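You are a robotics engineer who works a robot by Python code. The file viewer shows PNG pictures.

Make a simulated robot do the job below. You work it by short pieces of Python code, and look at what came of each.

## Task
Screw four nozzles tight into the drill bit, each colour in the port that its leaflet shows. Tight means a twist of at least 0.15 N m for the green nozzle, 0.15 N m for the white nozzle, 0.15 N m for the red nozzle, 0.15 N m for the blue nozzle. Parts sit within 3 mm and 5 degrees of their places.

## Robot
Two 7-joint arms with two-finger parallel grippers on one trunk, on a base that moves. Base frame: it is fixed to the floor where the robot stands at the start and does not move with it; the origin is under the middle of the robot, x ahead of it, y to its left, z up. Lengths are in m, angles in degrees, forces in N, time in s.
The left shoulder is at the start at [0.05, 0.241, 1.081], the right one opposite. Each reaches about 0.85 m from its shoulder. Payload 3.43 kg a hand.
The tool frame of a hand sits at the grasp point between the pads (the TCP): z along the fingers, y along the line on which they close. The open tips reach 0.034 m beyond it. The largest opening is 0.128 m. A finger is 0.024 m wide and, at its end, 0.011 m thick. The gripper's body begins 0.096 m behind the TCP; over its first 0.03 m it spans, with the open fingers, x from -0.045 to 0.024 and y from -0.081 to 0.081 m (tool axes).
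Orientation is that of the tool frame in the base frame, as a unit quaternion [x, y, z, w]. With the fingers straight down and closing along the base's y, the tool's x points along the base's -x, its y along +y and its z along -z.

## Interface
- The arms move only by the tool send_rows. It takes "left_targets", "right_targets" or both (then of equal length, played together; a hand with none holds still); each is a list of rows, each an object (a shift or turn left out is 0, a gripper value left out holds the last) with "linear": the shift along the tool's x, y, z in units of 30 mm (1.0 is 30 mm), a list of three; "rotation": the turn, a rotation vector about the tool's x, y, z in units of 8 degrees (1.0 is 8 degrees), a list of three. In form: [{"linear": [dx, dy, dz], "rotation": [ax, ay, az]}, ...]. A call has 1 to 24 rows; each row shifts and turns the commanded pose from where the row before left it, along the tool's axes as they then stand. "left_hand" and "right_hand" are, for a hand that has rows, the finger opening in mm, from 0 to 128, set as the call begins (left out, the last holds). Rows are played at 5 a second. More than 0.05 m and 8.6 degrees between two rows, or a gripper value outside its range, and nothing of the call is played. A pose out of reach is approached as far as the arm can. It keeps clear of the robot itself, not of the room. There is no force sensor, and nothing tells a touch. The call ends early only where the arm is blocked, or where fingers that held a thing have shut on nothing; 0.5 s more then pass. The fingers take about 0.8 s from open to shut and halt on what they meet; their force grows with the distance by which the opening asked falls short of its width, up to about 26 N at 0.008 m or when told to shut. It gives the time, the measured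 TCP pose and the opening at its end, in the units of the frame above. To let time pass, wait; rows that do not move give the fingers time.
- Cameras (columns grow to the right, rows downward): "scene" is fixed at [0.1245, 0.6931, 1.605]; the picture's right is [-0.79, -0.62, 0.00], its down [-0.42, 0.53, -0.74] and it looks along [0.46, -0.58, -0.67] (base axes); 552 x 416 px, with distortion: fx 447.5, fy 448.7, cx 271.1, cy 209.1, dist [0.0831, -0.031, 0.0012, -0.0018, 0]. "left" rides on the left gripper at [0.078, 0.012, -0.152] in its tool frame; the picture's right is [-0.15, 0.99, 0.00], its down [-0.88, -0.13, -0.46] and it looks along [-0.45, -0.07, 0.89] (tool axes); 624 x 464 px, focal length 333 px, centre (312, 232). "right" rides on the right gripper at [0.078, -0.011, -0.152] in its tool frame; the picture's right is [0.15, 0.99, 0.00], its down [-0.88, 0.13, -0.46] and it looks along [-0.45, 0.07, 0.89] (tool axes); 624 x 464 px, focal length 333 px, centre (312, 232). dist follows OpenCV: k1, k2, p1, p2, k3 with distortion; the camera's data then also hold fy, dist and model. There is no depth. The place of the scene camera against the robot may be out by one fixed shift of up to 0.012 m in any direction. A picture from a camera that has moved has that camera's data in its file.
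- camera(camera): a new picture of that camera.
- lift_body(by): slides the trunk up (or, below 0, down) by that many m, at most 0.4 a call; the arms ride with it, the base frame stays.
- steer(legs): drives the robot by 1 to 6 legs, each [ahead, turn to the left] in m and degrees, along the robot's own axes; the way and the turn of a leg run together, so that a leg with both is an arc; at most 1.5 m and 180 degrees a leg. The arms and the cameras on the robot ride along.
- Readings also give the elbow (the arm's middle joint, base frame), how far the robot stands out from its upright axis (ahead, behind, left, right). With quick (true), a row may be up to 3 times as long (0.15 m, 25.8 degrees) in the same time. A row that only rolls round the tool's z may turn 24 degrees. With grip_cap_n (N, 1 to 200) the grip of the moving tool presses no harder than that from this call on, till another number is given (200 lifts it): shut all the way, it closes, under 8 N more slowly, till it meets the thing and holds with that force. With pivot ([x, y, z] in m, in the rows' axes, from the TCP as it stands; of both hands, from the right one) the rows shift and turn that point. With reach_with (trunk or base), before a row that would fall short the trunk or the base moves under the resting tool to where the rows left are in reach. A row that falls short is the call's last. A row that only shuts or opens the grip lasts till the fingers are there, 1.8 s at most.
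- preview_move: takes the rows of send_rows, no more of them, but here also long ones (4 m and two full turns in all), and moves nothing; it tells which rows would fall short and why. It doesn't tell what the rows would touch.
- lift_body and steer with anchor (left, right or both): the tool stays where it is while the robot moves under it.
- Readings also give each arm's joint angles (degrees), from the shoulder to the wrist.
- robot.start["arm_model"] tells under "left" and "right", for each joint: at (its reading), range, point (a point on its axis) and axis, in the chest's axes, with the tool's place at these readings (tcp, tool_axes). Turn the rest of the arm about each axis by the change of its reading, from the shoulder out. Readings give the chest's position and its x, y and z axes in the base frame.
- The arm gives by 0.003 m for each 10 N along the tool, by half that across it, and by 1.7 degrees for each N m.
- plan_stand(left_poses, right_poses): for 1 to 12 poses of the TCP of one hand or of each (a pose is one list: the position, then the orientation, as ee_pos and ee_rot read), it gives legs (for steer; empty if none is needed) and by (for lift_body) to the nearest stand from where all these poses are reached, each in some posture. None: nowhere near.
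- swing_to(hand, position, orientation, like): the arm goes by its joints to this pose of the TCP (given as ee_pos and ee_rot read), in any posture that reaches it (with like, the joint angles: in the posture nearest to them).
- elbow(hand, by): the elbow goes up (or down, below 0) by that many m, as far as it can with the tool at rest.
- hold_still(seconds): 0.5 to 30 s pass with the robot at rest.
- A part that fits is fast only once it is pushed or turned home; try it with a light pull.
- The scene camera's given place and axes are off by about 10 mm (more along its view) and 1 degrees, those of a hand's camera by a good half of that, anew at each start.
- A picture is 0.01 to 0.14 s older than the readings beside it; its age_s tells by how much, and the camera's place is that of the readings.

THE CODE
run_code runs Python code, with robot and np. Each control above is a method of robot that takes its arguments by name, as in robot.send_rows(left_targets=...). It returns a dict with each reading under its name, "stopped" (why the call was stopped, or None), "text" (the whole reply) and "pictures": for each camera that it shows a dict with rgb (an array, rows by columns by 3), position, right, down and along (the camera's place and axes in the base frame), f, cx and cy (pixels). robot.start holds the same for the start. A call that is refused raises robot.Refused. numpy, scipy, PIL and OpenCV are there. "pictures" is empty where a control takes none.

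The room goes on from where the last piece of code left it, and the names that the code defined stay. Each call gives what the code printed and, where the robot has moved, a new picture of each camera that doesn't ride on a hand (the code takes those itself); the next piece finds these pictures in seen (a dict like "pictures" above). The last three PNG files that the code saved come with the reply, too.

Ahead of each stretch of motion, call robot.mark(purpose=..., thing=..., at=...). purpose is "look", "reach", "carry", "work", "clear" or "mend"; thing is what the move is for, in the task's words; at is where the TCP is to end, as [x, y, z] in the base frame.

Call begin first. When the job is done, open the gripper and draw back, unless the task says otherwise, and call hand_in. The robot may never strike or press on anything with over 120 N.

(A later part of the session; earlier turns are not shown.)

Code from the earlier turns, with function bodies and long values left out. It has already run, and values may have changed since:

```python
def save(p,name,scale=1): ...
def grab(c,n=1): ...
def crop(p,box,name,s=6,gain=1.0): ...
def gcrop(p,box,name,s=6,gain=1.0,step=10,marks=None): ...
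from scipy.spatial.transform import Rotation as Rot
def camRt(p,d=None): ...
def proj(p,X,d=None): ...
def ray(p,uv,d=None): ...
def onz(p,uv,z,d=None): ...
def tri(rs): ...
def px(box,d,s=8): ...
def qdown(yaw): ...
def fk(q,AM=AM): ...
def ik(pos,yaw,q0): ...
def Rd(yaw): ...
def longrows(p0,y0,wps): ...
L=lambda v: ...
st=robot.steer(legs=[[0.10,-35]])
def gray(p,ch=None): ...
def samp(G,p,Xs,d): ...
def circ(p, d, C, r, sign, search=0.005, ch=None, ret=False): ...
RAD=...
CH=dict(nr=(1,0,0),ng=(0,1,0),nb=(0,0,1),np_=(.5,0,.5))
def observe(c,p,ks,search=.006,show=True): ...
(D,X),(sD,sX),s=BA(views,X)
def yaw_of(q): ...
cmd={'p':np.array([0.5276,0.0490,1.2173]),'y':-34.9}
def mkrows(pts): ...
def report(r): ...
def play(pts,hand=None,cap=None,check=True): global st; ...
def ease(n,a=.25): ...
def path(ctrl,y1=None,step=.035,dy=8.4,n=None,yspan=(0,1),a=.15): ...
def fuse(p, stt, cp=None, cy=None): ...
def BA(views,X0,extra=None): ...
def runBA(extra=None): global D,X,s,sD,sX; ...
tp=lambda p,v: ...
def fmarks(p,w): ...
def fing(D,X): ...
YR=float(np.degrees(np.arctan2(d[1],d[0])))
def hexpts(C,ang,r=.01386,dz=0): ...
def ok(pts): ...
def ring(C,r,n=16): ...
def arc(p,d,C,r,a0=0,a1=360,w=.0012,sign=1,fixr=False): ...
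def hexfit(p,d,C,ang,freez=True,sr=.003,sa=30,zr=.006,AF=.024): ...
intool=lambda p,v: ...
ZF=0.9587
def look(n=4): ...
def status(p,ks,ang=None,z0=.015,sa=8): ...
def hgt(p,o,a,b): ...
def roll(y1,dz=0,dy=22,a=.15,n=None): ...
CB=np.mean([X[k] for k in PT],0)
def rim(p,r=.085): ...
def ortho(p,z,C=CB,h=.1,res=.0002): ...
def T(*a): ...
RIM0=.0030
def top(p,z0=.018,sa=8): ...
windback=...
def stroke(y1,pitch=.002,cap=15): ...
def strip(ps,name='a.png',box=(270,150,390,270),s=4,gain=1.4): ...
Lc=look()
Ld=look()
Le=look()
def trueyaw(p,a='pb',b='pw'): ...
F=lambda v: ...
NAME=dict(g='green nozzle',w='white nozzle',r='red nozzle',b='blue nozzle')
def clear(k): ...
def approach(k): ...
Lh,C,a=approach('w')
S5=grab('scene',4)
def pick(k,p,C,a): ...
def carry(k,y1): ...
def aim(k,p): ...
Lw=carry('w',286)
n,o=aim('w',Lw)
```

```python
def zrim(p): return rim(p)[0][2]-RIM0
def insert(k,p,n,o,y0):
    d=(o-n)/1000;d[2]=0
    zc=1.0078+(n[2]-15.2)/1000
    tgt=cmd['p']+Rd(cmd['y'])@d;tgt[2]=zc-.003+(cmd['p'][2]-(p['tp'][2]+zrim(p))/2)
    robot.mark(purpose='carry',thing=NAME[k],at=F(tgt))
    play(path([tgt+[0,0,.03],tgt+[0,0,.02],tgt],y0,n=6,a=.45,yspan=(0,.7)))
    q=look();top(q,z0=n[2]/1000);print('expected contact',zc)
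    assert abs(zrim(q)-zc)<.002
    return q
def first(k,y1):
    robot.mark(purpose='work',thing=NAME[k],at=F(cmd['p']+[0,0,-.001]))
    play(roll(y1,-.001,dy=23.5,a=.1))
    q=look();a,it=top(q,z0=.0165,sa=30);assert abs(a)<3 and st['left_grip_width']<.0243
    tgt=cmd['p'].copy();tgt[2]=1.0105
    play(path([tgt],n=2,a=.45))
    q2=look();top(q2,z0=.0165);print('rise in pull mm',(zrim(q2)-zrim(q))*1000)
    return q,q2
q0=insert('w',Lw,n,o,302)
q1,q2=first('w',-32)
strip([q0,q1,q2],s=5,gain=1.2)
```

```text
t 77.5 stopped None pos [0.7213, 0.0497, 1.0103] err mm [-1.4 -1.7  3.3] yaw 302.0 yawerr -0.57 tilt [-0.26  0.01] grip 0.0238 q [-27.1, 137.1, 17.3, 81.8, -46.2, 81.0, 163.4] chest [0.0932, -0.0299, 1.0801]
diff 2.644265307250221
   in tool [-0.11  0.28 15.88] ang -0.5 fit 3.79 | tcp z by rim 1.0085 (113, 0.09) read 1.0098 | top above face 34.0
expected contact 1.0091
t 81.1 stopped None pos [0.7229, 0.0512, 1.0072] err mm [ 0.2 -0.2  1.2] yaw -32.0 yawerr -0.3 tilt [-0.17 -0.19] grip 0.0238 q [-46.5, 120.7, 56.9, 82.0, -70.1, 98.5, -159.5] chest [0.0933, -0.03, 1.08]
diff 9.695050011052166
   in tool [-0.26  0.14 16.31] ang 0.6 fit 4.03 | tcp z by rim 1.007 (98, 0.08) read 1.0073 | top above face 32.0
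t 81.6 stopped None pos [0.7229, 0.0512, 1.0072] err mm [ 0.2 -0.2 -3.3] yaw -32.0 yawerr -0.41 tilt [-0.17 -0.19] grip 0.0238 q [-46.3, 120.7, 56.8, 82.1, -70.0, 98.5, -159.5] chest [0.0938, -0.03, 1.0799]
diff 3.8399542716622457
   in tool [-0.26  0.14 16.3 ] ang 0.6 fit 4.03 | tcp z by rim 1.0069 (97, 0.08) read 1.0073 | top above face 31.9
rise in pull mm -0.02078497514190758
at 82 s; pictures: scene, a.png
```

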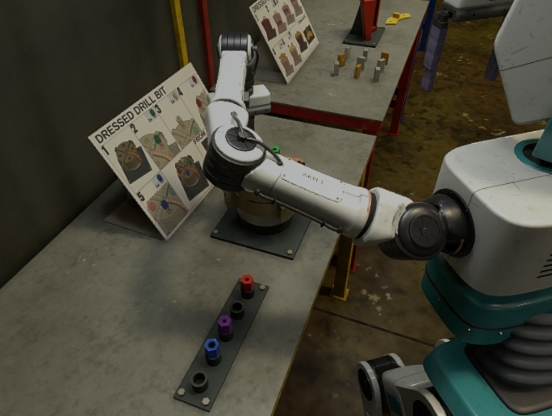

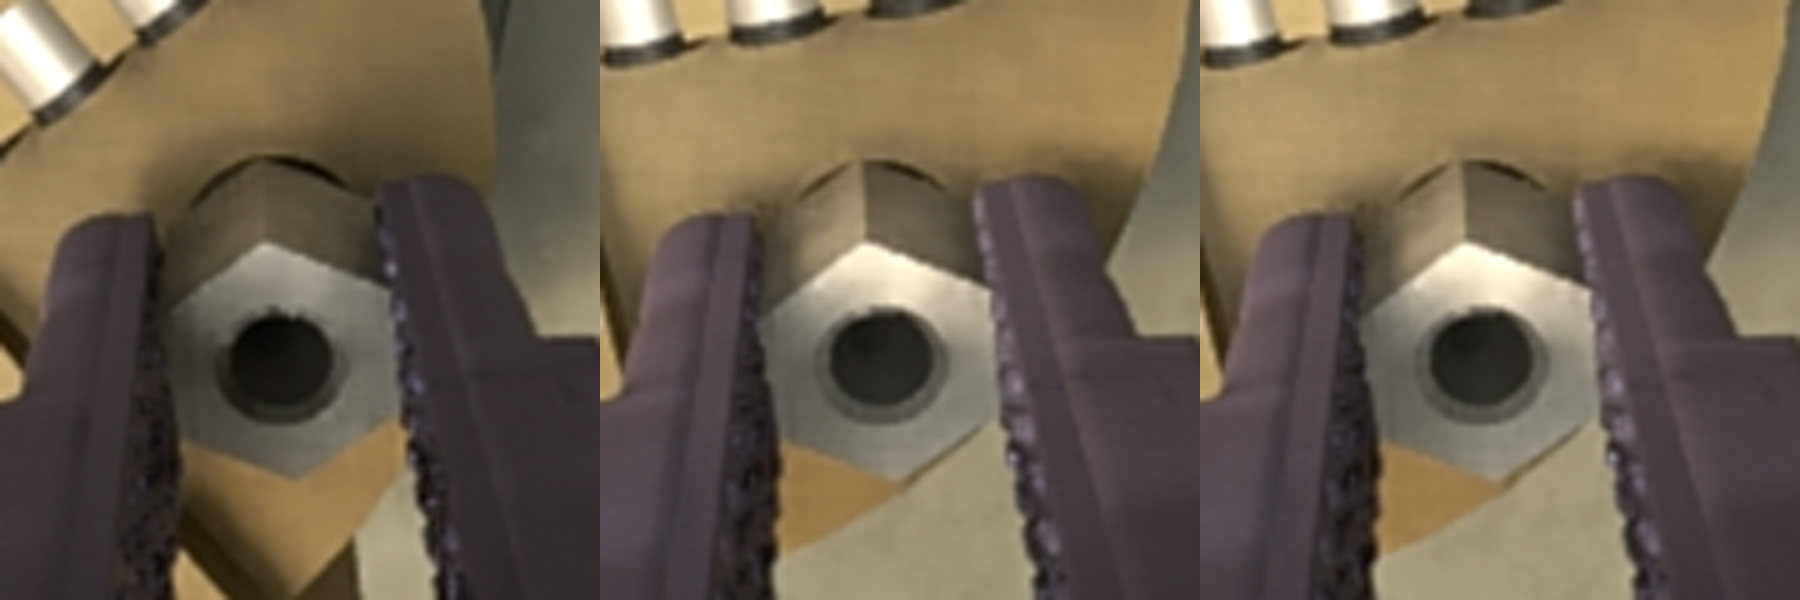

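```python
def rundown(k,ylo,n=3):
    ims=[];z0=.0185
    for i in range(n):
        robot.mark(purpose='work',thing=NAME[k],at=F(np.r_[cmd['p'][:2],1.008]))
        windback(ylo+300,1.0097)
        q=look(3);a,it=top(q,z0=z0,sa=30);ims.append(q)
        if abs(a)>4 or np.abs(it[:2]).max()>2.2: strip(ims,s=3,gain=1.2);raise RuntimeError('check')
        stroke(ylo,cap=26)
        q=look(3);a,it=top(q,z0=z0,sa=30);ims.append(q)
        if abs(a)>3 or st['left_grip_width']>.0243: strip(ims,s=3,gain=1.2);raise RuntimeError('check')
        z0+=.00167
    strip(ims,s=3,gain=1.2)
rundown('w',-32)
```

```text
t 85.7 stopped None pos [0.7216, 0.0512, 1.0092] err mm [-1.1 -0.2 -0.5] yaw 268.0 yawerr 0.06 tilt [ 0.24 -0.09] grip 0.0347 q [-28.5, 133.5, 22.9, 82.3, -51.2, 83.6, 132.7] chest [0.0936, -0.0298, 1.0798]
diff 6.716245993589744
   in tool [ 1.47  0.02 13.42] ang -0.1 fit 4.9 | tcp z by rim 1.008 (120, 0.09) read 1.0085 | top above face 35.8
t 89.7 stopped None pos [0.722, 0.0503, 1.0067] err mm [-0.7 -1.1 -1.3] yaw -32.0 yawerr -0.41 tilt [0.06 0.22] grip 0.0236 q [-45.8, 120.8, 55.9, 82.4, -69.9, 98.1, -159.4] chest [0.0935, -0.03, 1.0801]
diff 1.857280844753905
   in tool [ 0.18  0.18 16.47] ang 0.4 fit 4.17 | tcp z by rim 1.0067 (98, 0.07) read 1.0071 | top above face 31.5
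t 93.7 stopped None pos [0.7219, 0.0506, 1.0092] err mm [-0.8 -0.8 -0.5] yaw 268.0 yawerr 0.06 tilt [0. 0.] grip 0.0346 q [-29.1, 132.9, 24.1, 82.1, -51.9, 84.3, 133.1] chest [0.0936, -0.0299, 1.0804]
diff 6.076866664824639
   in tool [ 1.42  0.01 15.09] ang -0.2 fit 4.74 | tcp z by rim 1.0079 (119, 0.1) read 1.0087 | top above face 34.1
t 97.7 stopped None pos [0.7229, 0.0505, 1.0074] err mm [ 0.2 -0.9 -0.6] yaw -32.0 yawerr -0.16 tilt [-0.08  0.14] grip 0.0236 q [-46.1, 120.7, 56.6, 82.2, -70.0, 98.5, -159.2] chest [0.0933, -0.0285, 1.0804]
diff 13.353756815502505
   in tool [ 0.12  0.18 18.24] ang 0.2 fit 4.24 | tcp z by rim 1.0069 (97, 0.08) read 1.0074 | top above face 30.0
t 101.5 stopped None pos [0.7224, 0.0514, 1.0093] err mm [-0.3  0.  -0.4] yaw 268.0 yawerr 0.06 tilt [ 0.16 -0.16] grip 0.0344 q [-28.6, 133.2, 23.5, 82.2, -51.5, 84.0, 132.9] chest [0.0932, -0.0284, 1.0807]
diff 3.812668085027999
   in tool [ 1.28 -0.08 18.22] ang 0.2 fit 4.65 | tcp z by rim 1.0093 (120, 0.1) read 1.0102 | top above face 32.3
t 105.5 stopped None pos [0.7235, 0.0507, 1.0085] err mm [ 0.8 -0.7  0.5] yaw -32.0 yawerr -0.27 tilt [-0.14 -0.08] grip 0.0233 q [-46.0, 120.9, 56.4, 81.9, -69.8, 98.5, -159.5] chest [0.0931, -0.0285, 1.0808]
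diff 9.367902437002652
   in tool [ 0.87  0.19 20.46] ang -1.1 fit 4.24 | tcp z by rim 1.008 (101, 0.09) read 1.0082 | top above face 28.8
at 105 s; pictures: scene
```

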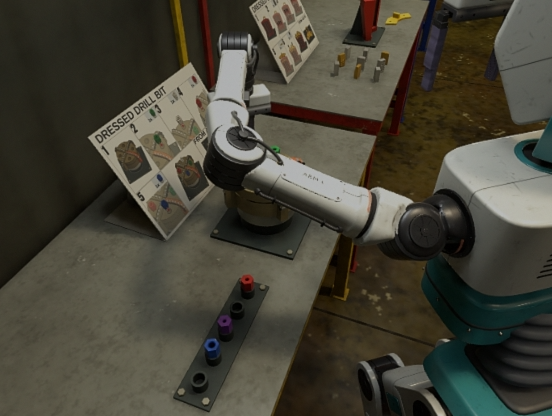

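```python
def lag(q,z0=.022):
    C,a,e=hexfit(q,D['left'],tp(q,[0,0,z0])[0],cmd['y']+20,sa=30,sr=.002,zr=.003)
    a=(a-cmd['y']+8)%60-8;print('   lag',round(a,1),'fit',round(e,2),'hex yaw mod 60',round((a+cmd['y'])%60,1),intool(q,C),'zrim',round(zrim(q),4));return a
robot.mark(purpose='work',thing=NAME['w'],at=F(np.r_[cmd['p'][:2],1.007]))
windback(268,1.0088)
q=look(3);a=lag(q);assert abs(a)<4
ims=[q]
stroke(110,cap=26)
for i in range(6):
    q=look(3);a=lag(q);ims.append(q)
    if a>7 and st['left_grip_width']>.0244: break
    y1=cmd['y']-(10 if a>2.5 else 60 if i==0 else 22)
    if y1<-34: break
    play(roll(y1,-.002*(cmd['y']-y1)/360,a=.3))
strip(ims[-3:],s=4,gain=1.2)
```

```text
t 109.3 stopped None pos [0.7233, 0.0514, 1.0089] err mm [0.6 0.  0.1] yaw 268.0 yawerr 0.06 tilt [-0.01 -0.32] grip 0.0346 q [-29.1, 132.6, 24.4, 82.0, -52.0, 84.5, 133.0] chest [0.0931, -0.0285, 1.0808]
diff 1.3533458130710285
   lag -0.8 fit 4.59 hex yaw mod 60 27.2 [ 1.35 -0.12 18.46] zrim 1.0082
t 111.9 stopped None pos [0.7221, 0.05, 1.0083] err mm [-0.6 -1.4  0.4] yaw 110.0 yawerr -0.05 tilt [ 0.09 -0.07] grip 0.0237 q [-38.8, 124.2, 44.4, 81.9, -64.3, 93.8, -19.3] chest [0.093, -0.0286, 1.0801]
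diff 1.5656901617300325
   lag 0.1 fit 3.32 hex yaw mod 60 50.1 [-0.49  0.12 22.73] zrim 1.0076
t 113.5 stopped None pos [0.7232, 0.0516, 1.0074] err mm [ 0.5  0.2 -0.2] yaw 50.0 yawerr 0.93 tilt [-0.05  0.1 ] grip 0.0254 q [-41.8, 122.5, 49.5, 81.9, -66.9, 95.9, -77.4] chest [0.0933, -0.0283, 1.0806]
diff 1.4976663811523725
   lag 10.8 fit 4.46 hex yaw mod 60 0.8 [ 2.16  0.28 20.55] zrim 1.0073
at 114 s; pictures: scene, a.png
```

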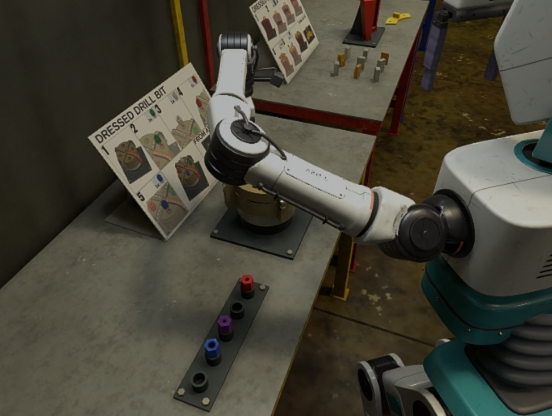

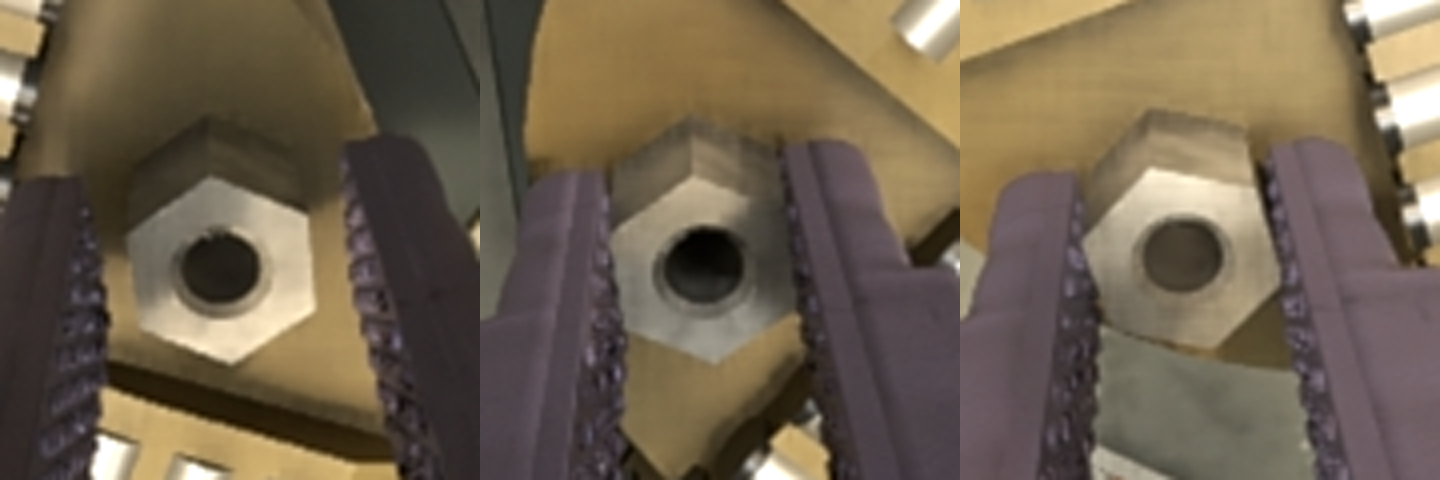

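```python
clear('w')
Lh,C,a=approach('r')
S5=grab('scene',4);gcrop(S5,(220,125,320,205),'c.png',10,1.6)
pick('r',Lh,C,a)
Lr=carry('r',284)
n,o=aim('r',Lr)
```

```text
t 115.6 stopped None pos [0.7238, 0.0517, 1.0414] err mm [1.1 0.3 1.4] yaw 50.0 yawerr -0.1 tilt [-0.05  0.1 ] grip 0.0323 q [-40.7, 124.5, 52.1, 77.9, -66.0, 100.5, -79.6] chest [0.0931, -0.0284, 1.0802]
t 118.6 stopped None pos [0.5459, 0.2463, 0.9039] err mm [-0.7  0.1 -1.1] yaw 107.6 yawerr 0.18 tilt [-0.14 -0.19] grip 0.0426 q [54.5, 126.7, -57.5, 128.8, -72.1, 79.4, -30.9] chest [0.0931, -0.0285, 1.0803]
diff 10.264463371279104
hex [-0.27 -0.71 48.9 ] -0.2 3.97 bore [-0.59 -0.06 51.11] 0.26
diff 0.7973104793756968
t 119.6 stopped None pos [0.548, 0.2463, 0.8716] err mm [ 0.6 -0.3 -1. ] yaw 107.5 yawerr -0.22 tilt [0.04 0.25] grip 0.0426 q [53.0, 125.3, -62.7, 129.8, -76.8, 73.9, -30.1] chest [0.0931, -0.0285, 1.0803]
diff 6.262566082743884
at grip [-0.34  0.83 17.6 ] 0.1 4.37497916344278
t 120.6 stopped None pos [0.548, 0.2464, 0.8719] err mm [ 0.6 -0.2 -0.7] yaw 107.5 yawerr -0.22 tilt [0.04 0.25] grip 0.0233 q [53.0, 125.3, -62.6, 129.8, -76.7, 74.0, -30.1] chest [0.0931, -0.0284, 1.0803]
t 121.6 stopped None pos [0.5474, 0.2461, 0.933] err mm [-0.  -0.5  0.4] yaw 107.5 yawerr -0.22 tilt [0.14 0.18] grip 0.0233 q [55.5, 127.0, -52.5, 127.4, -69.1, 84.6, -31.7] chest [0.0933, -0.031, 1.0828]
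t 126.8 stopped None pos [0.6494, 0.0888, 1.0477] err mm [-0.7  0.4  0.8] yaw 284.0 yawerr 0.13 tilt [0. 0.] grip 0.0233 q [-5.3, 136.2, 6.2, 97.9, -44.4, 83.3, 149.2] chest [0.0932, -0.0308, 1.0827]
diff 0.8315788019451813
nozzle [ 0.44  0.31 16.5 ] -0.8 4.04
port [-1.65 -0.35 89.07] 0.22 rim (array([0.6497, 0.0913, 1.05  ]), np.float64(84.17), 119, 0.07) [0.6502 0.0883 1.0478]
port by rim [-3.06 -0.88 89.07]
at 127 s; pictures: scene, c.png, b.png, a.png
```

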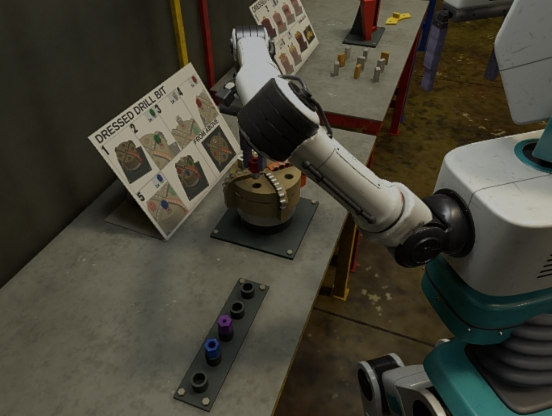

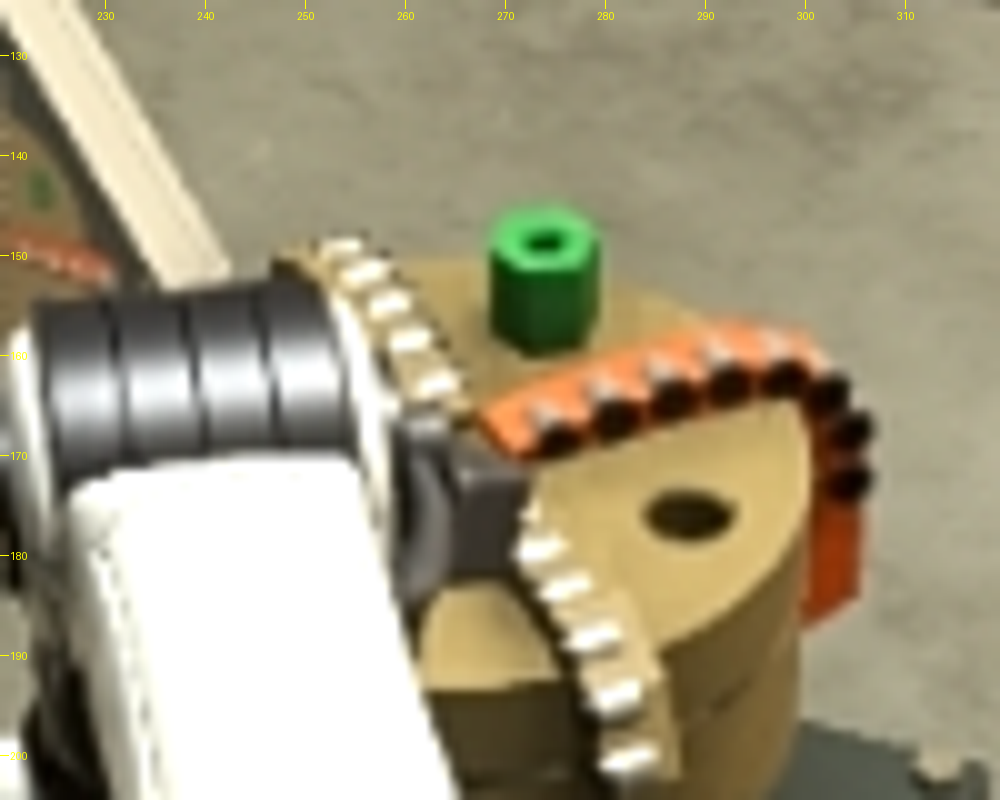

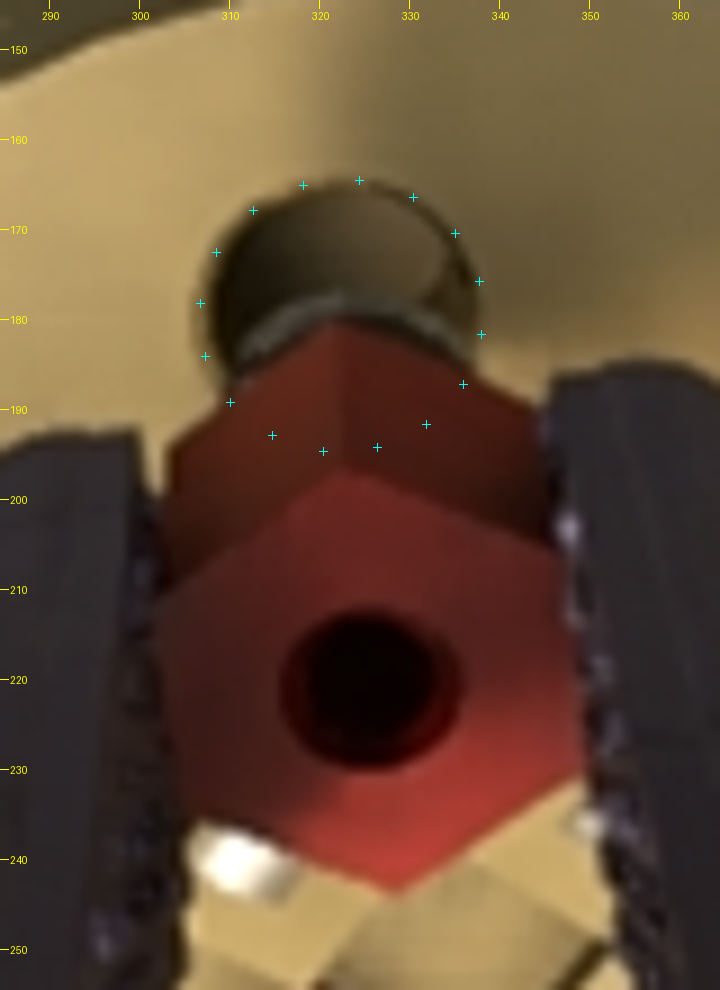

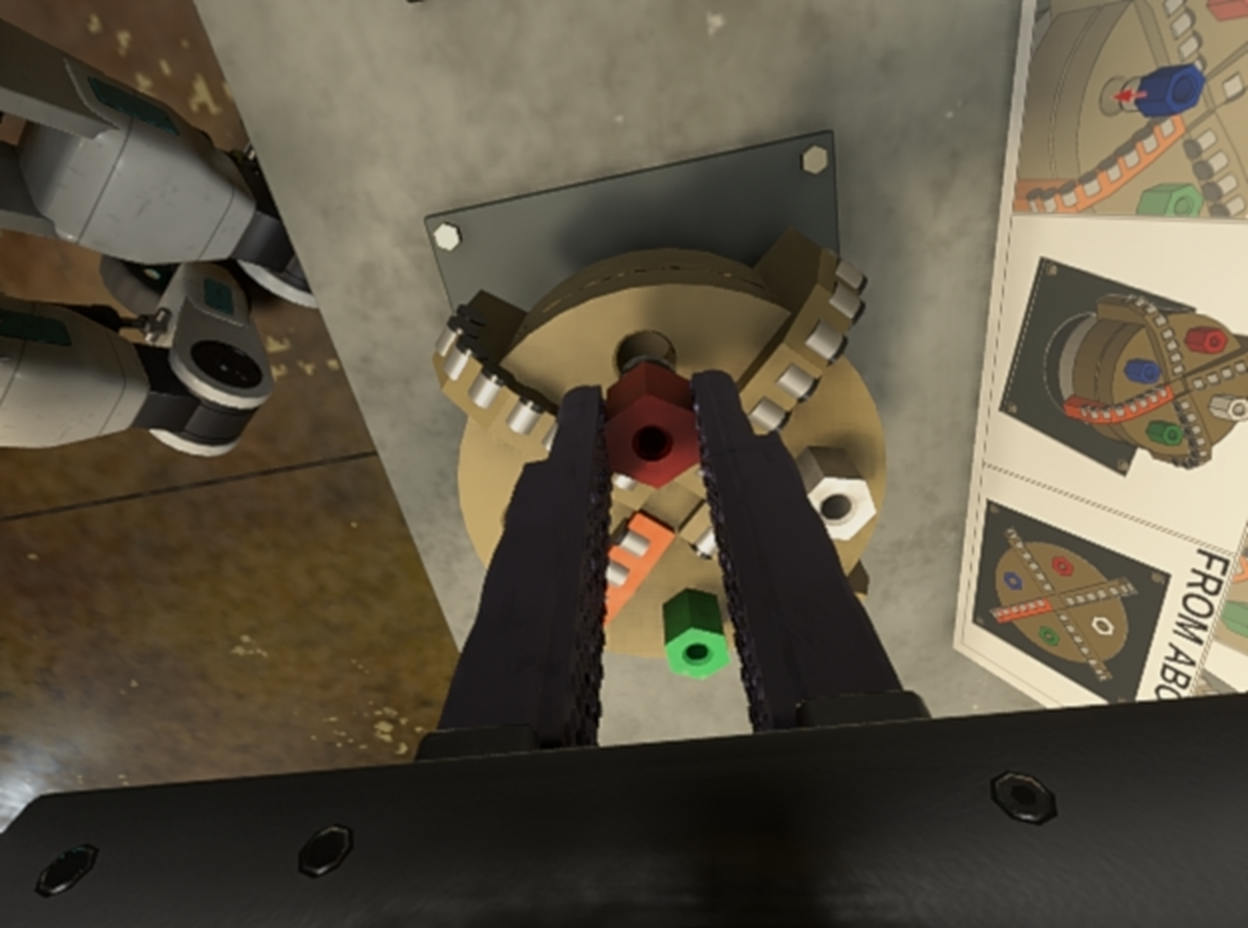

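```python
n=np.array([0.07,0.31,17.1]);o=np.array([-1.45,-.35,88.6])
q0=insert('r',Lr,n,o,296)
q1,q2=first('r',-38)
strip([q0,q1,q2],s=4,gain=1.2)
```

```text
t 128.3 stopped None pos [0.6501, 0.0879, 1.0113] err mm [0.3 1.1 5. ] yaw 296.0 yawerr -0.11 tilt [-0.04  0.16] grip 0.0233 q [-6.9, 137.2, 2.1, 102.0, -44.5, 76.1, 160.8] chest [0.0918, -0.0289, 1.082]
diff 0.8128580441349837
   in tool [-0.14  0.19 17.85] ang -0.6 fit 3.87 | tcp z by rim 1.0102 (123, 0.08) read 1.0107 | top above face 33.6
expected contact 1.0097
t 131.9 stopped None pos [0.6505, 0.0884, 1.007] err mm [0.7 1.6 1.7] yaw -38.0 yawerr 0.3 tilt [-0.07  0.15] grip 0.0233 q [-26.9, 110.5, 43.7, 102.1, -68.6, 100.6, -156.7] chest [0.0922, -0.0287, 1.0823]
diff 1.0730237345269673
   in tool [ 0.04  0.13 17.49] ang -0.6 fit 3.93 | tcp z by rim 1.0079 (98, 0.08) read 1.0072 | top above face 31.7
t 132.5 stopped None pos [0.6505, 0.0885, 1.007] err mm [ 0.7  1.7 -3.5] yaw -38.0 yawerr 0.19 tilt [-0.18  0.18] grip 0.0233 q [-26.7, 110.5, 43.6, 102.1, -68.5, 100.6, -156.7] chest [0.0937, -0.0285, 1.0815]
diff 8.82230534372237
   in tool [ 0.03  0.11 17.52] ang -0.7 fit 3.98 | tcp z by rim 1.008 (98, 0.09) read 1.0072 | top above face 31.8
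rise in pull mm 0.07007865659325319
at 132 s; pictures: scene, a.png
```

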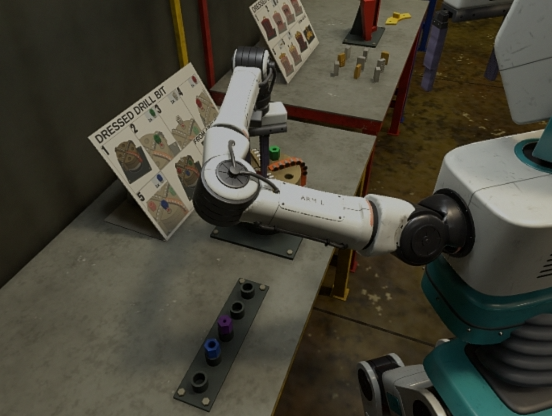

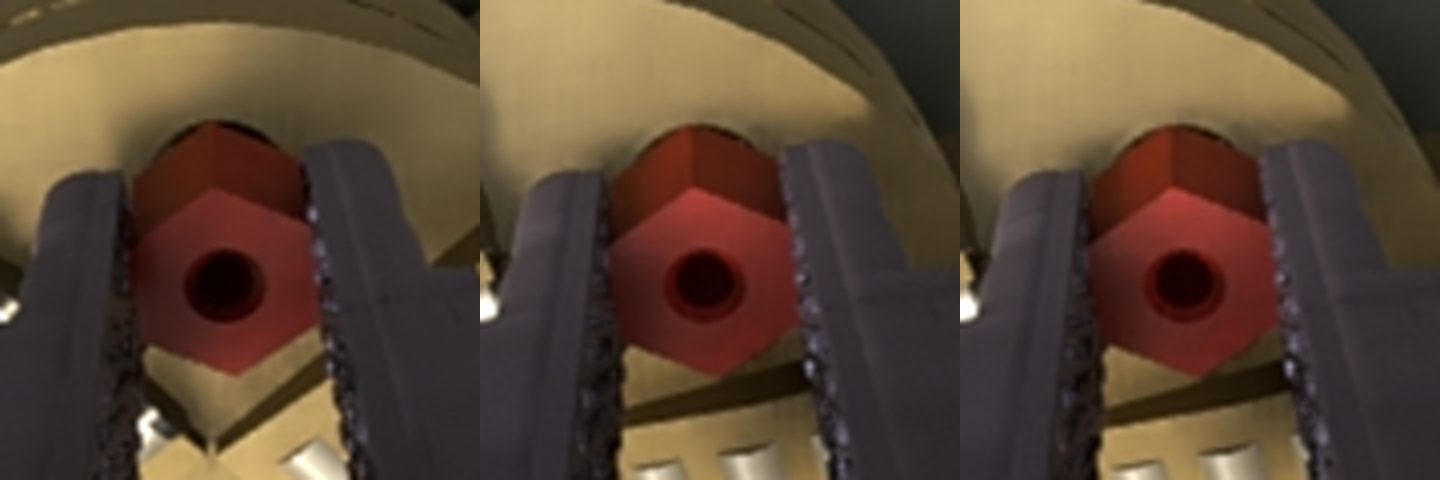

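```python
XY=None
def windback(y1,z1,w=34):
    d=np.r_[(XY-cmd['p'][:2]) if XY is not None else [0,0],0];dz=z1-cmd['p'][2];pts=roll(y1,0,dy=23.5,a=.1 if y1-cmd['y']>280 else .13)
    pts=[(p+d+[0,0,dz*min(1,(i+1)/(3 if dz>0 else len(pts)))],y) for i,(p,y) in enumerate(pts)]
    play([(cmd['p'],cmd['y'])]+pts,hand=w)
def finish(k,ylo,done=1234):
    robot.mark(purpose='work',thing=NAME[k],at=F(np.r_[cmd['p'][:2],1.0075]))
    windback(ylo+240,1.0088)
    q=look(3);a=lag(q);assert abs(a)<4
    ims=[q]
    stroke(ylo+240-(1452-done),cap=26)
    for i in range(3):
        q=look(3);a=lag(q);ims.append(q)
        if a>7 and st['left_grip_width']>.0244: print('tight');break
        y1=cmd['y']-10
        if y1<ylo: break
        play(roll(y1,0,a=.3))
    strip(ims[-3:],s=4,gain=1.2)
XY=np.array([0.6498,0.0878])
rundown('r',-38)
finish('r',-38)
```

```text
t 136.6 stopped None pos [0.6505, 0.0887, 1.0066] err mm [ 0.7  0.9 -3.1] yaw 262.0 yawerr -0.03 tilt [-0.16  0.01] grip 0.0344 q [-7.5, 130.0, 8.4, 102.3, -51.2, 81.2, 132.1] chest [0.0933, -0.0284, 1.0805]
diff 2.115416850869437
   in tool [ 1.17  0.28 13.58] ang -1.4 fit 4.73 | tcp z by rim 1.0076 (104, 0.08) read 1.0081 | top above face 35.4
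t 141.1 stopped None pos [0.6501, 0.0871, 1.0063] err mm [ 0.3 -0.7 -1.7] yaw -38.0 yawerr 0.08 tilt [-0.15 -0.07] grip 0.0238 q [-26.3, 110.2, 43.2, 102.5, -68.7, 100.3, -156.8] chest [0.0934, -0.0283, 1.0803]
diff 8.794489574123196
   in tool [-0.01  0.05 17.1 ] ang 0.5 fit 3.92 | tcp z by rim 1.0061 (98, 0.07) read 1.0062 | top above face 30.3
t 145.2 stopped None pos [0.6497, 0.0886, 1.0095] err mm [-0.1  0.8 -0.2] yaw 262.0 yawerr 0.13 tilt [ 0.06 -0.25] grip 0.0346 q [-7.3, 130.1, 8.4, 102.2, -51.0, 81.2, 131.9] chest [0.0933, -0.0284, 1.0804]
diff 1.1941923169024462
   in tool [ 1.15 -0.03 17.71] ang -1.1 fit 4.5 | tcp z by rim 1.0092 (105, 0.11) read 1.01 | top above face 32.8
t 149.3 stopped None pos [0.6496, 0.0877, 1.0082] err mm [-0.2 -0.1  0.2] yaw -38.0 yawerr 0.19 tilt [ 0.11 -0.04] grip 0.0235 q [-26.0, 110.2, 43.0, 102.6, -68.7, 100.2, -156.7] chest [0.0944, -0.0301, 1.0815]
diff 10.508439940686708
   in tool [ 0.48  0.17 20.43] ang -0.7 fit 3.85 | tcp z by rim 1.0081 (98, 0.08) read 1.0083 | top above face 28.9
t 154.1 stopped None pos [0.6507, 0.0879, 1.0098] err mm [0.9 0.1 0.1] yaw 262.0 yawerr -0.03 tilt [ 0.08 -0.09] grip 0.0341 q [-7.6, 129.7, 9.0, 102.1, -51.4, 81.6, 132.0] chest [0.0935, -0.0281, 1.0812]
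diff 1.4254519875478928
   in tool [ 1.32 -0.27 19.83] ang -0.6 fit 4.38 | tcp z by rim 1.0093 (105, 0.09) read 1.0098 | top above face 30.8
t 158.7 stopped None pos [0.6506, 0.0871, 1.0086] err mm [ 0.8 -0.7  0.6] yaw -38.0 yawerr 0.19 tilt [-0.04 -0.11] grip 0.0235 q [-26.5, 110.1, 43.6, 102.4, -68.7, 100.5, -156.6] chest [0.0938, -0.0281, 1.0815]
diff 15.209371776451517
   in tool [ 0.58  0.2  21.38] ang -0.4 fit 3.86 | tcp z by rim 1.0075 (98, 0.09) read 1.0087 | top above face 27.4
t 162.7 stopped None pos [0.6493, 0.0879, 1.0093] err mm [-0.5  0.1  0.5] yaw 202.0 yawerr -0.1 tilt [-0.11 -0.02] grip 0.0345 q [-10.9, 121.7, 18.6, 102.1, -58.4, 88.6, 77.0] chest [0.0952, -0.0292, 1.081]
diff 3.0815684405393458
   lag 0.5 fit 4.21 hex yaw mod 60 22.5 [ 0.43  0.04 22.29] zrim 1.009
t 166.0 stopped None pos [0.6491, 0.088, 1.0072] err mm [-0.7  0.2 -0.4] yaw -16.0 yawerr 0.94 tilt [ 0.11 -0.02] grip 0.0256 q [-24.8, 110.8, 41.4, 102.4, -68.2, 99.7, -134.2] chest [0.0952, -0.0293, 1.0813]
diff 4.890166795608606
   lag 4.9 fit 3.85 hex yaw mod 60 48.9 [ 2.84  0.61 17.82] zrim 1.008
t 166.5 stopped None pos [0.6494, 0.0877, 1.0072] err mm [-0.4 -0.1 -0.4] yaw -26.0 yawerr 0.71 tilt [ 0.09 -0.14] grip 0.0267 q [-25.2, 110.7, 41.8, 102.3, -68.3, 99.9, -144.5] chest [0.0952, -0.0293, 1.0813]
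diff 14.53943320807545
   lag 22.4 fit 4.2 hex yaw mod 60 56.4 [ 1.26  0.3  22.59] zrim 1.0078
tight
at 166 s; pictures: scene, a.png
```

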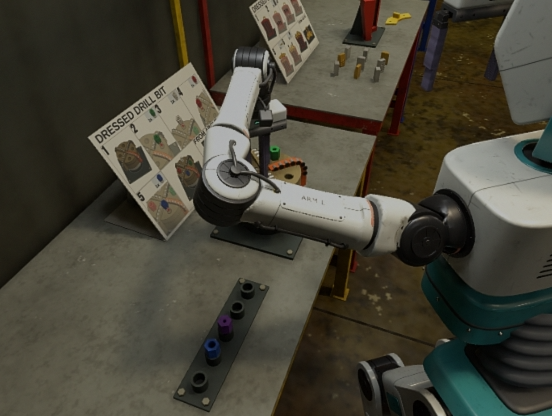

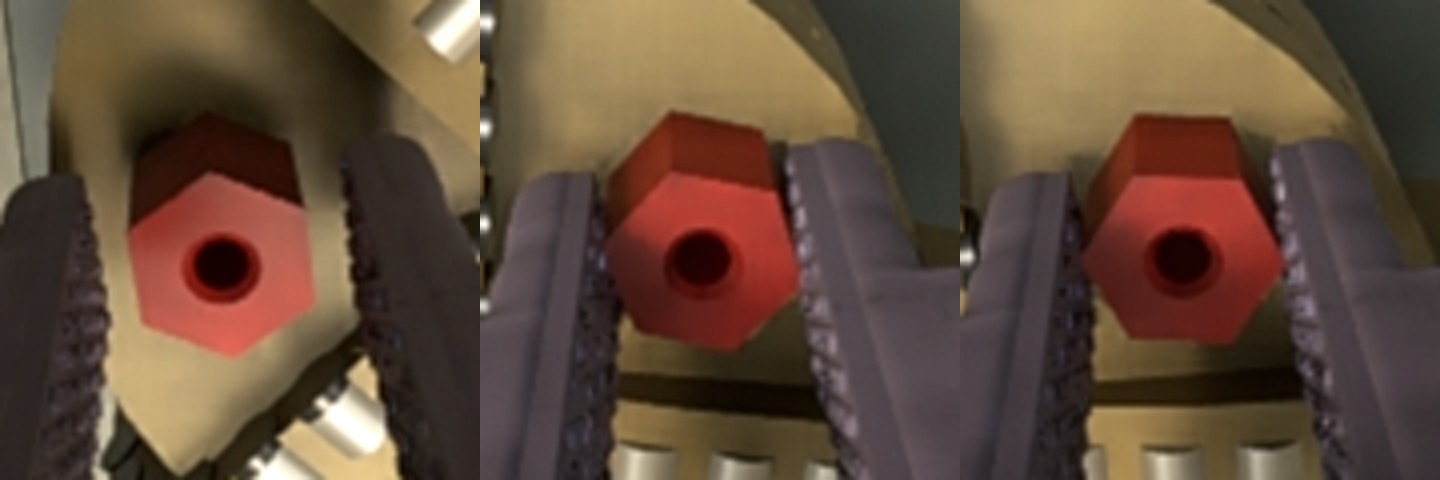

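```python
clear('r')
Lh,C,a=approach('b')
S5=grab('scene',4);gcrop(S5,(220,125,320,205),'c.png',10,1.6)
pick('b',Lh,C,a)
Lr=carry('b',278)
n,o=aim('b',Lr)
```

```text
t 168.0 stopped None pos [0.65, 0.0886, 1.0413] err mm [0.2 0.8 1.3] yaw -26.0 yawerr 0.35 tilt [ 0.22 -0.05] grip 0.0315 q [-24.8, 112.8, 45.3, 98.7, -66.1, 103.8, -145.7] chest [0.0934, -0.0281, 1.0822]
t 172.4 stopped None pos [0.4964, 0.4044, 0.9061] err mm [0.1 0.7 1.1] yaw 107.6 yawerr -0.07 tilt [ 0.18 -0.14] grip 0.0417 q [73.8, 144.5, -77.0, 117.4, -76.6, 86.9, -63.5] chest [0.0934, -0.0281, 1.0818]
diff 8.925262028440908
hex [ 0.17  0.13 50.36] -0.2 4.04 bore [ 0.18  0.54 52.57] 0.14
diff 0.7982627276105537
t 173.4 stopped None pos [0.4949, 0.4041, 0.8721] err mm [-1.6  0.7  1. ] yaw 107.5 yawerr -0.06 tilt [ 0.09 -0.07] grip 0.0417 q [74.8, 143.9, -83.5, 118.5, -80.2, 81.8, -63.0] chest [0.0934, -0.0281, 1.0818]
diff 6.5101829594017095
at grip [-0.45 -0.9  16.69] 0.5 4.3364357993044225
t 174.2 stopped None pos [0.495, 0.4043, 0.8722] err mm [-1.5  0.9  1.1] yaw 107.5 yawerr -0.06 tilt [ 0.18 -0.14] grip 0.0234 q [74.8, 143.9, -83.4, 118.5, -80.2, 81.8, -63.0] chest [0.0935, -0.0281, 1.0818]
t 175.2 stopped None pos [0.4976, 0.4029, 0.9309] err mm [ 1.1 -0.5 -0.2] yaw 107.5 yawerr -0.06 tilt [ 0.18 -0.14] grip 0.0234 q [72.5, 144.8, -72.0, 116.3, -73.7, 90.3, -63.8] chest [0.0936, -0.0288, 1.0802]
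t 180.4 stopped None pos [0.6113, 0.0151, 1.0477] err mm [-1.  -0.5  0.5] yaw 278.0 yawerr 0.03 tilt [0.08 0.09] grip 0.0234 q [-12.7, 138.2, 21.2, 102.5, -43.9, 82.7, 157.2] chest [0.0936, -0.029, 1.0805]
diff 0.9644730419245505
nozzle [ 0.16  0.24 16.5 ] -0.1 3.62
port [-0.45  0.75 89.25] 0.22 rim (array([0.6106, 0.0161, 1.0501]), np.float64(84.22), 102, 0.07) [0.612  0.0146 1.048 ]
port by rim [-1.07  0.99 89.25]
at 180 s; pictures: scene, c.png, b.png, a.png
```

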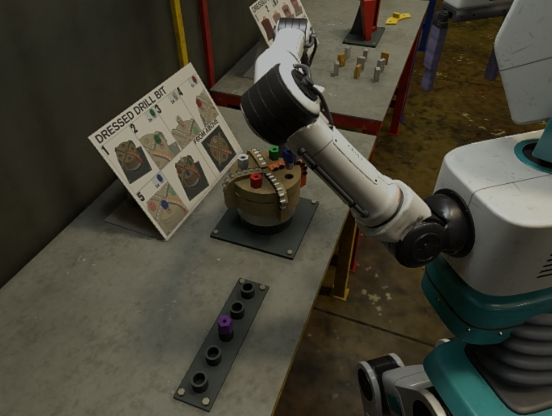

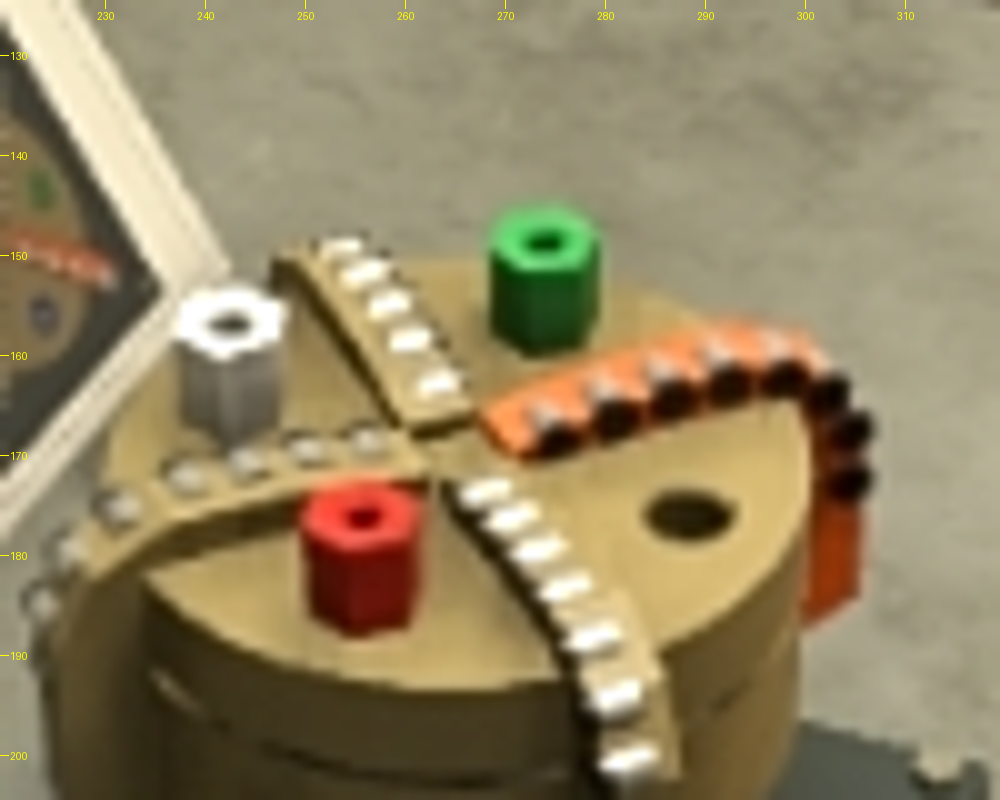

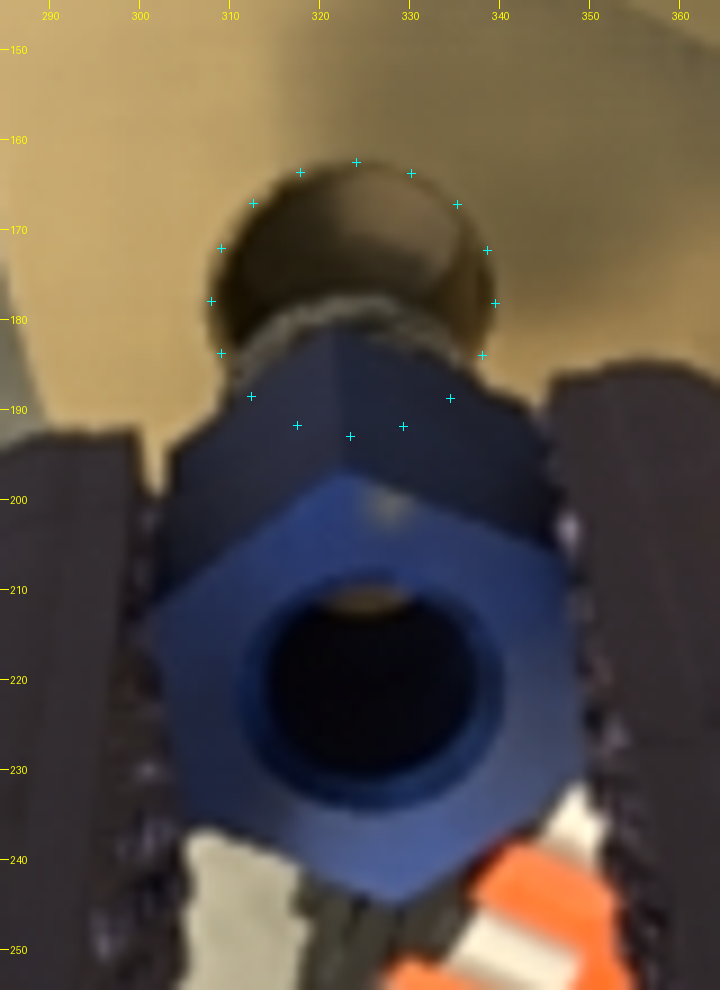

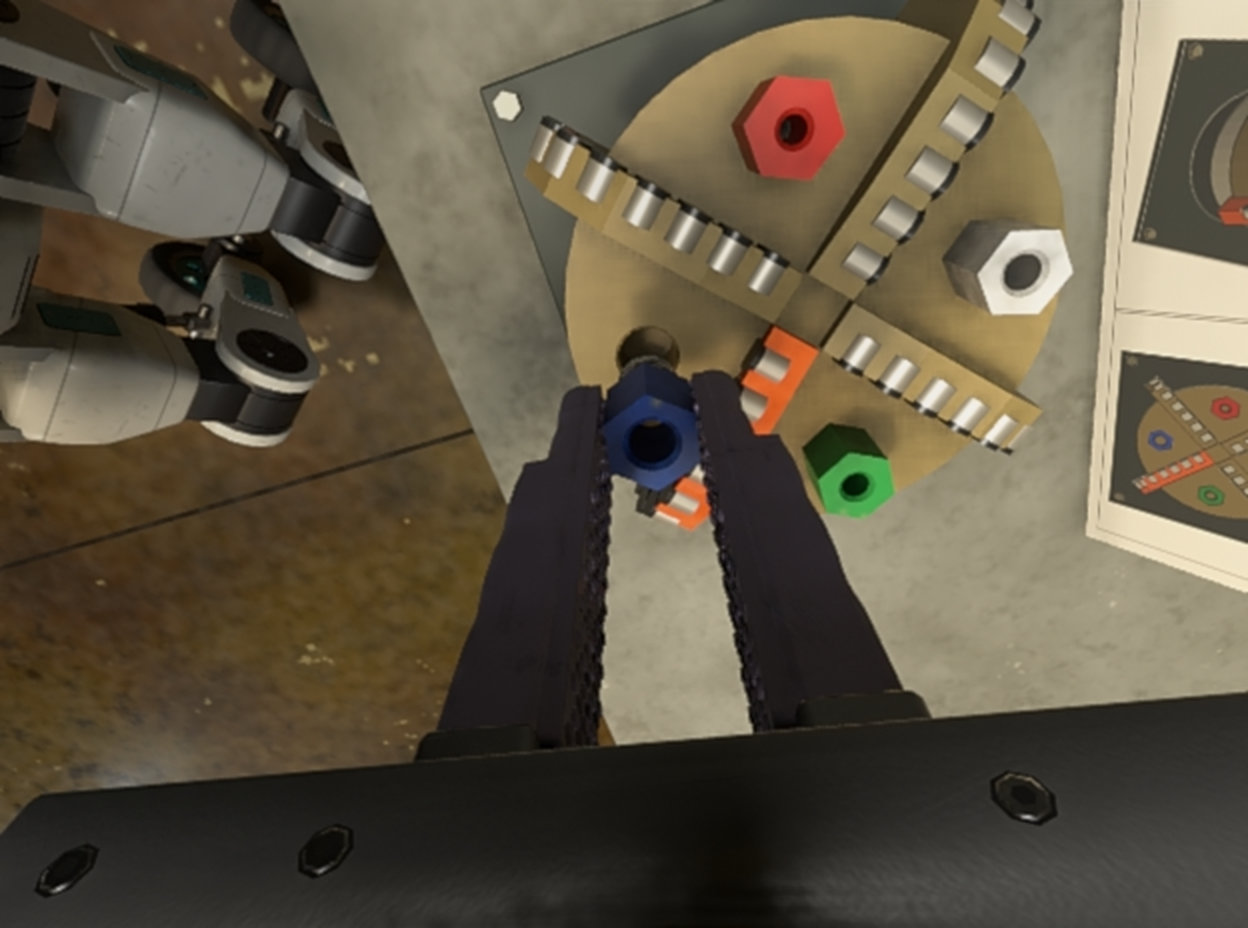

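```python
n=np.array([0.05,0.24,16.8]);o=np.array([-.3,.75,88.8])
q0=insert('b',Lr,n,o,282)
q1,q2=first('b',-52)
strip([q0,q1,q2],s=4,gain=1.2)
```

```text
t 181.8 stopped None pos [0.6119, 0.0143, 1.0089] err mm [-1.  -1.   2.9] yaw 282.0 yawerr -0.23 tilt [0.06 0.25] grip 0.0234 q [-14.5, 137.8, 18.2, 106.5, -45.9, 76.4, 162.0] chest [0.0937, -0.0293, 1.0812]
diff 1.929380111626879
   in tool [ 0.19  0.21 16.5 ] ang -0.3 fit 4.04 | tcp z by rim 1.0089 (99, 0.08) read 1.0094 | top above face 33.7
expected contact 1.0094
t 185.4 stopped None pos [0.6124, 0.0154, 1.0079] err mm [-0.5  0.1  2.9] yaw -52.0 yawerr 0.05 tilt [0.05 0.1 ] grip 0.0234 q [-42.6, 116.9, 61.9, 106.5, -66.4, 99.0, -156.9] chest [0.0938, -0.0293, 1.0807]
diff 1.7442344532861773
   in tool [ 0.17  0.25 16.53] ang -0.1 fit 3.95 | tcp z by rim 1.0069 (105, 0.08) read 1.0083 | top above face 31.7
t 186.0 stopped None pos [0.6124, 0.0154, 1.0079] err mm [-0.5  0.1 -2.6] yaw -52.0 yawerr 0.05 tilt [-0.05  0.15] grip 0.0234 q [-42.5, 117.1, 61.8, 106.5, -66.3, 99.0, -156.8] chest [0.0943, -0.0288, 1.0798]
diff 7.429024370026525
   in tool [ 0.05  0.21 16.85] ang 0.2 fit 3.99 | tcp z by rim 1.007 (105, 0.08) read 1.0083 | top above face 31.4
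rise in pull mm 0.08308422102443203
at 186 s; pictures: scene, a.png
```

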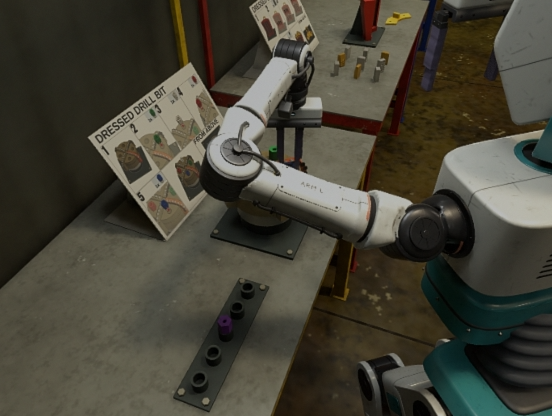

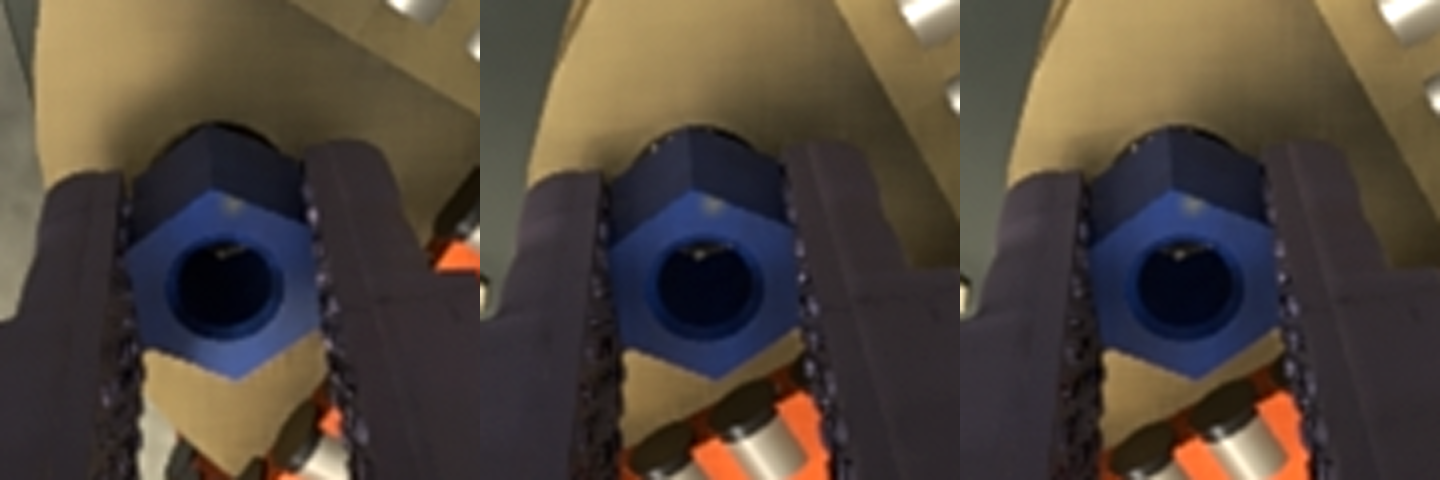

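```python
XY=np.array([0.6125,0.0152])
rundown('b',-52)
robot.mark(purpose='work',thing=NAME['b'],at=F(np.r_[cmd['p'][:2],1.0075]))
windback(-52+240,1.0088)
q=look(3);a=lag(q);assert abs(a)<4
stroke(-52+240-218,cap=26)
q2=look(3);a=lag(q2)
strip([q,q2],s=5,gain=1.4)
```

```text
t 189.9 stopped None pos [0.6126, 0.0161, 1.0099] err mm [0.1 0.9 0.2] yaw 248.0 yawerr -0.17 tilt [ 0.22 -0.13] grip 0.0345 q [-16.7, 132.8, 23.7, 106.8, -50.5, 80.1, 131.6] chest [0.0941, -0.029, 1.0801]
diff 3.7616542790303567
   in tool [-0.42 -0.27 17.38] ang -0.2 fit 4.5 | tcp z by rim 1.0085 (76, 0.08) read 1.0099 | top above face 32.5
t 194.0 stopped None pos [0.6105, 0.0147, 1.0062] err mm [-2.  -0.5 -1.8] yaw -52.0 yawerr -0.05 tilt [0. 0.] grip 0.0235 q [-42.4, 116.8, 62.0, 106.9, -66.5, 99.0, -156.6] chest [0.0941, -0.0289, 1.0793]
diff 1.9095057839669909
   in tool [-0.58  0.2  17.57] ang -0.0 fit 3.95 | tcp z by rim 1.0067 (104, 0.08) read 1.0067 | top above face 30.5
t 198.2 stopped None pos [0.6108, 0.0148, 1.0093] err mm [-1.7 -0.4 -0.4] yaw 248.0 yawerr 0.08 tilt [-0.03 -0.16] grip 0.0346 q [-17.2, 132.1, 24.7, 106.7, -51.0, 80.7, 132.3] chest [0.0934, -0.0295, 1.0825]
diff 8.81449975132626
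   in tool [ 0.45 -0.18 19.41] ang -0.9 fit 4.37 | tcp z by rim 1.0094 (75, 0.09) read 1.0094 | top above face 31.3
t 202.3 stopped None pos [0.6115, 0.0144, 1.0072] err mm [-1.  -0.8 -0.8] yaw -52.0 yawerr -0.1 tilt [0.26 0.  ] grip 0.0235 q [-42.6, 116.8, 62.3, 106.7, -66.6, 99.1, -156.7] chest [0.0933, -0.0286, 1.0796]
diff 5.281624161877395
   in tool [-0.26  0.27 21.05] ang -1.1 fit 3.85 | tcp z by rim 1.0076 (105, 0.08) read 1.0079 | top above face 27.9
t 206.4 stopped None pos [0.6136, 0.0143, 1.0103] err mm [ 1.1 -0.9  0.6] yaw 248.0 yawerr 0.08 tilt [0. 0.] grip 0.0343 q [-17.0, 132.7, 24.5, 106.4, -50.4, 80.8, 132.0] chest [0.0936, -0.0288, 1.0795]
diff 4.250450145520189
   in tool [ 0.78 -0.16 21.32] ang -1.1 fit 4.4 | tcp z by rim 1.0094 (76, 0.09) read 1.0099 | top above face 29.4
t 210.4 stopped None pos [0.6125, 0.0147, 1.0086] err mm [ 0.  -0.5  0.6] yaw -52.0 yawerr -0.05 tilt [-0.05 -0.1 ] grip 0.0235 q [-42.9, 116.7, 62.5, 106.7, -66.6, 99.1, -156.8] chest [0.0935, -0.0293, 1.0809]
diff 3.7922699307397583
   in tool [ 0.15  0.33 23.19] ang -0.2 fit 3.73 | tcp z by rim 1.0082 (106, 0.07) read 1.0085 | top above face 26.3
t 213.6 stopped None pos [0.6119, 0.0154, 1.0096] err mm [-0.6  0.2  0.8] yaw 188.0 yawerr 0.26 tilt [ 0.01 -0.11] grip 0.0346 q [-23.0, 126.0, 34.8, 106.3, -56.5, 86.9, 76.5] chest [0.0936, -0.0292, 1.0805]
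diff 5.562447041703507
   lag -1.2 fit 4.62 hex yaw mod 60 6.8 [-0.41 -0.02 22.86] zrim 1.0095
t 216.9 stopped None pos [0.6126, 0.0143, 1.0078] err mm [ 0.1 -0.9  0.2] yaw -30.0 yawerr 1.04 tilt [-0.11  0.03] grip 0.0256 q [-41.5, 117.2, 60.5, 106.5, -66.1, 98.4, -134.2] chest [0.0936, -0.0294, 1.0813]
diff 6.94854756115532
   lag 13.5 fit 4.03 hex yaw mod 60 43.5 [ 1.82  0.28 21.91] zrim 1.008
at 217 s; pictures: scene, a.png
```

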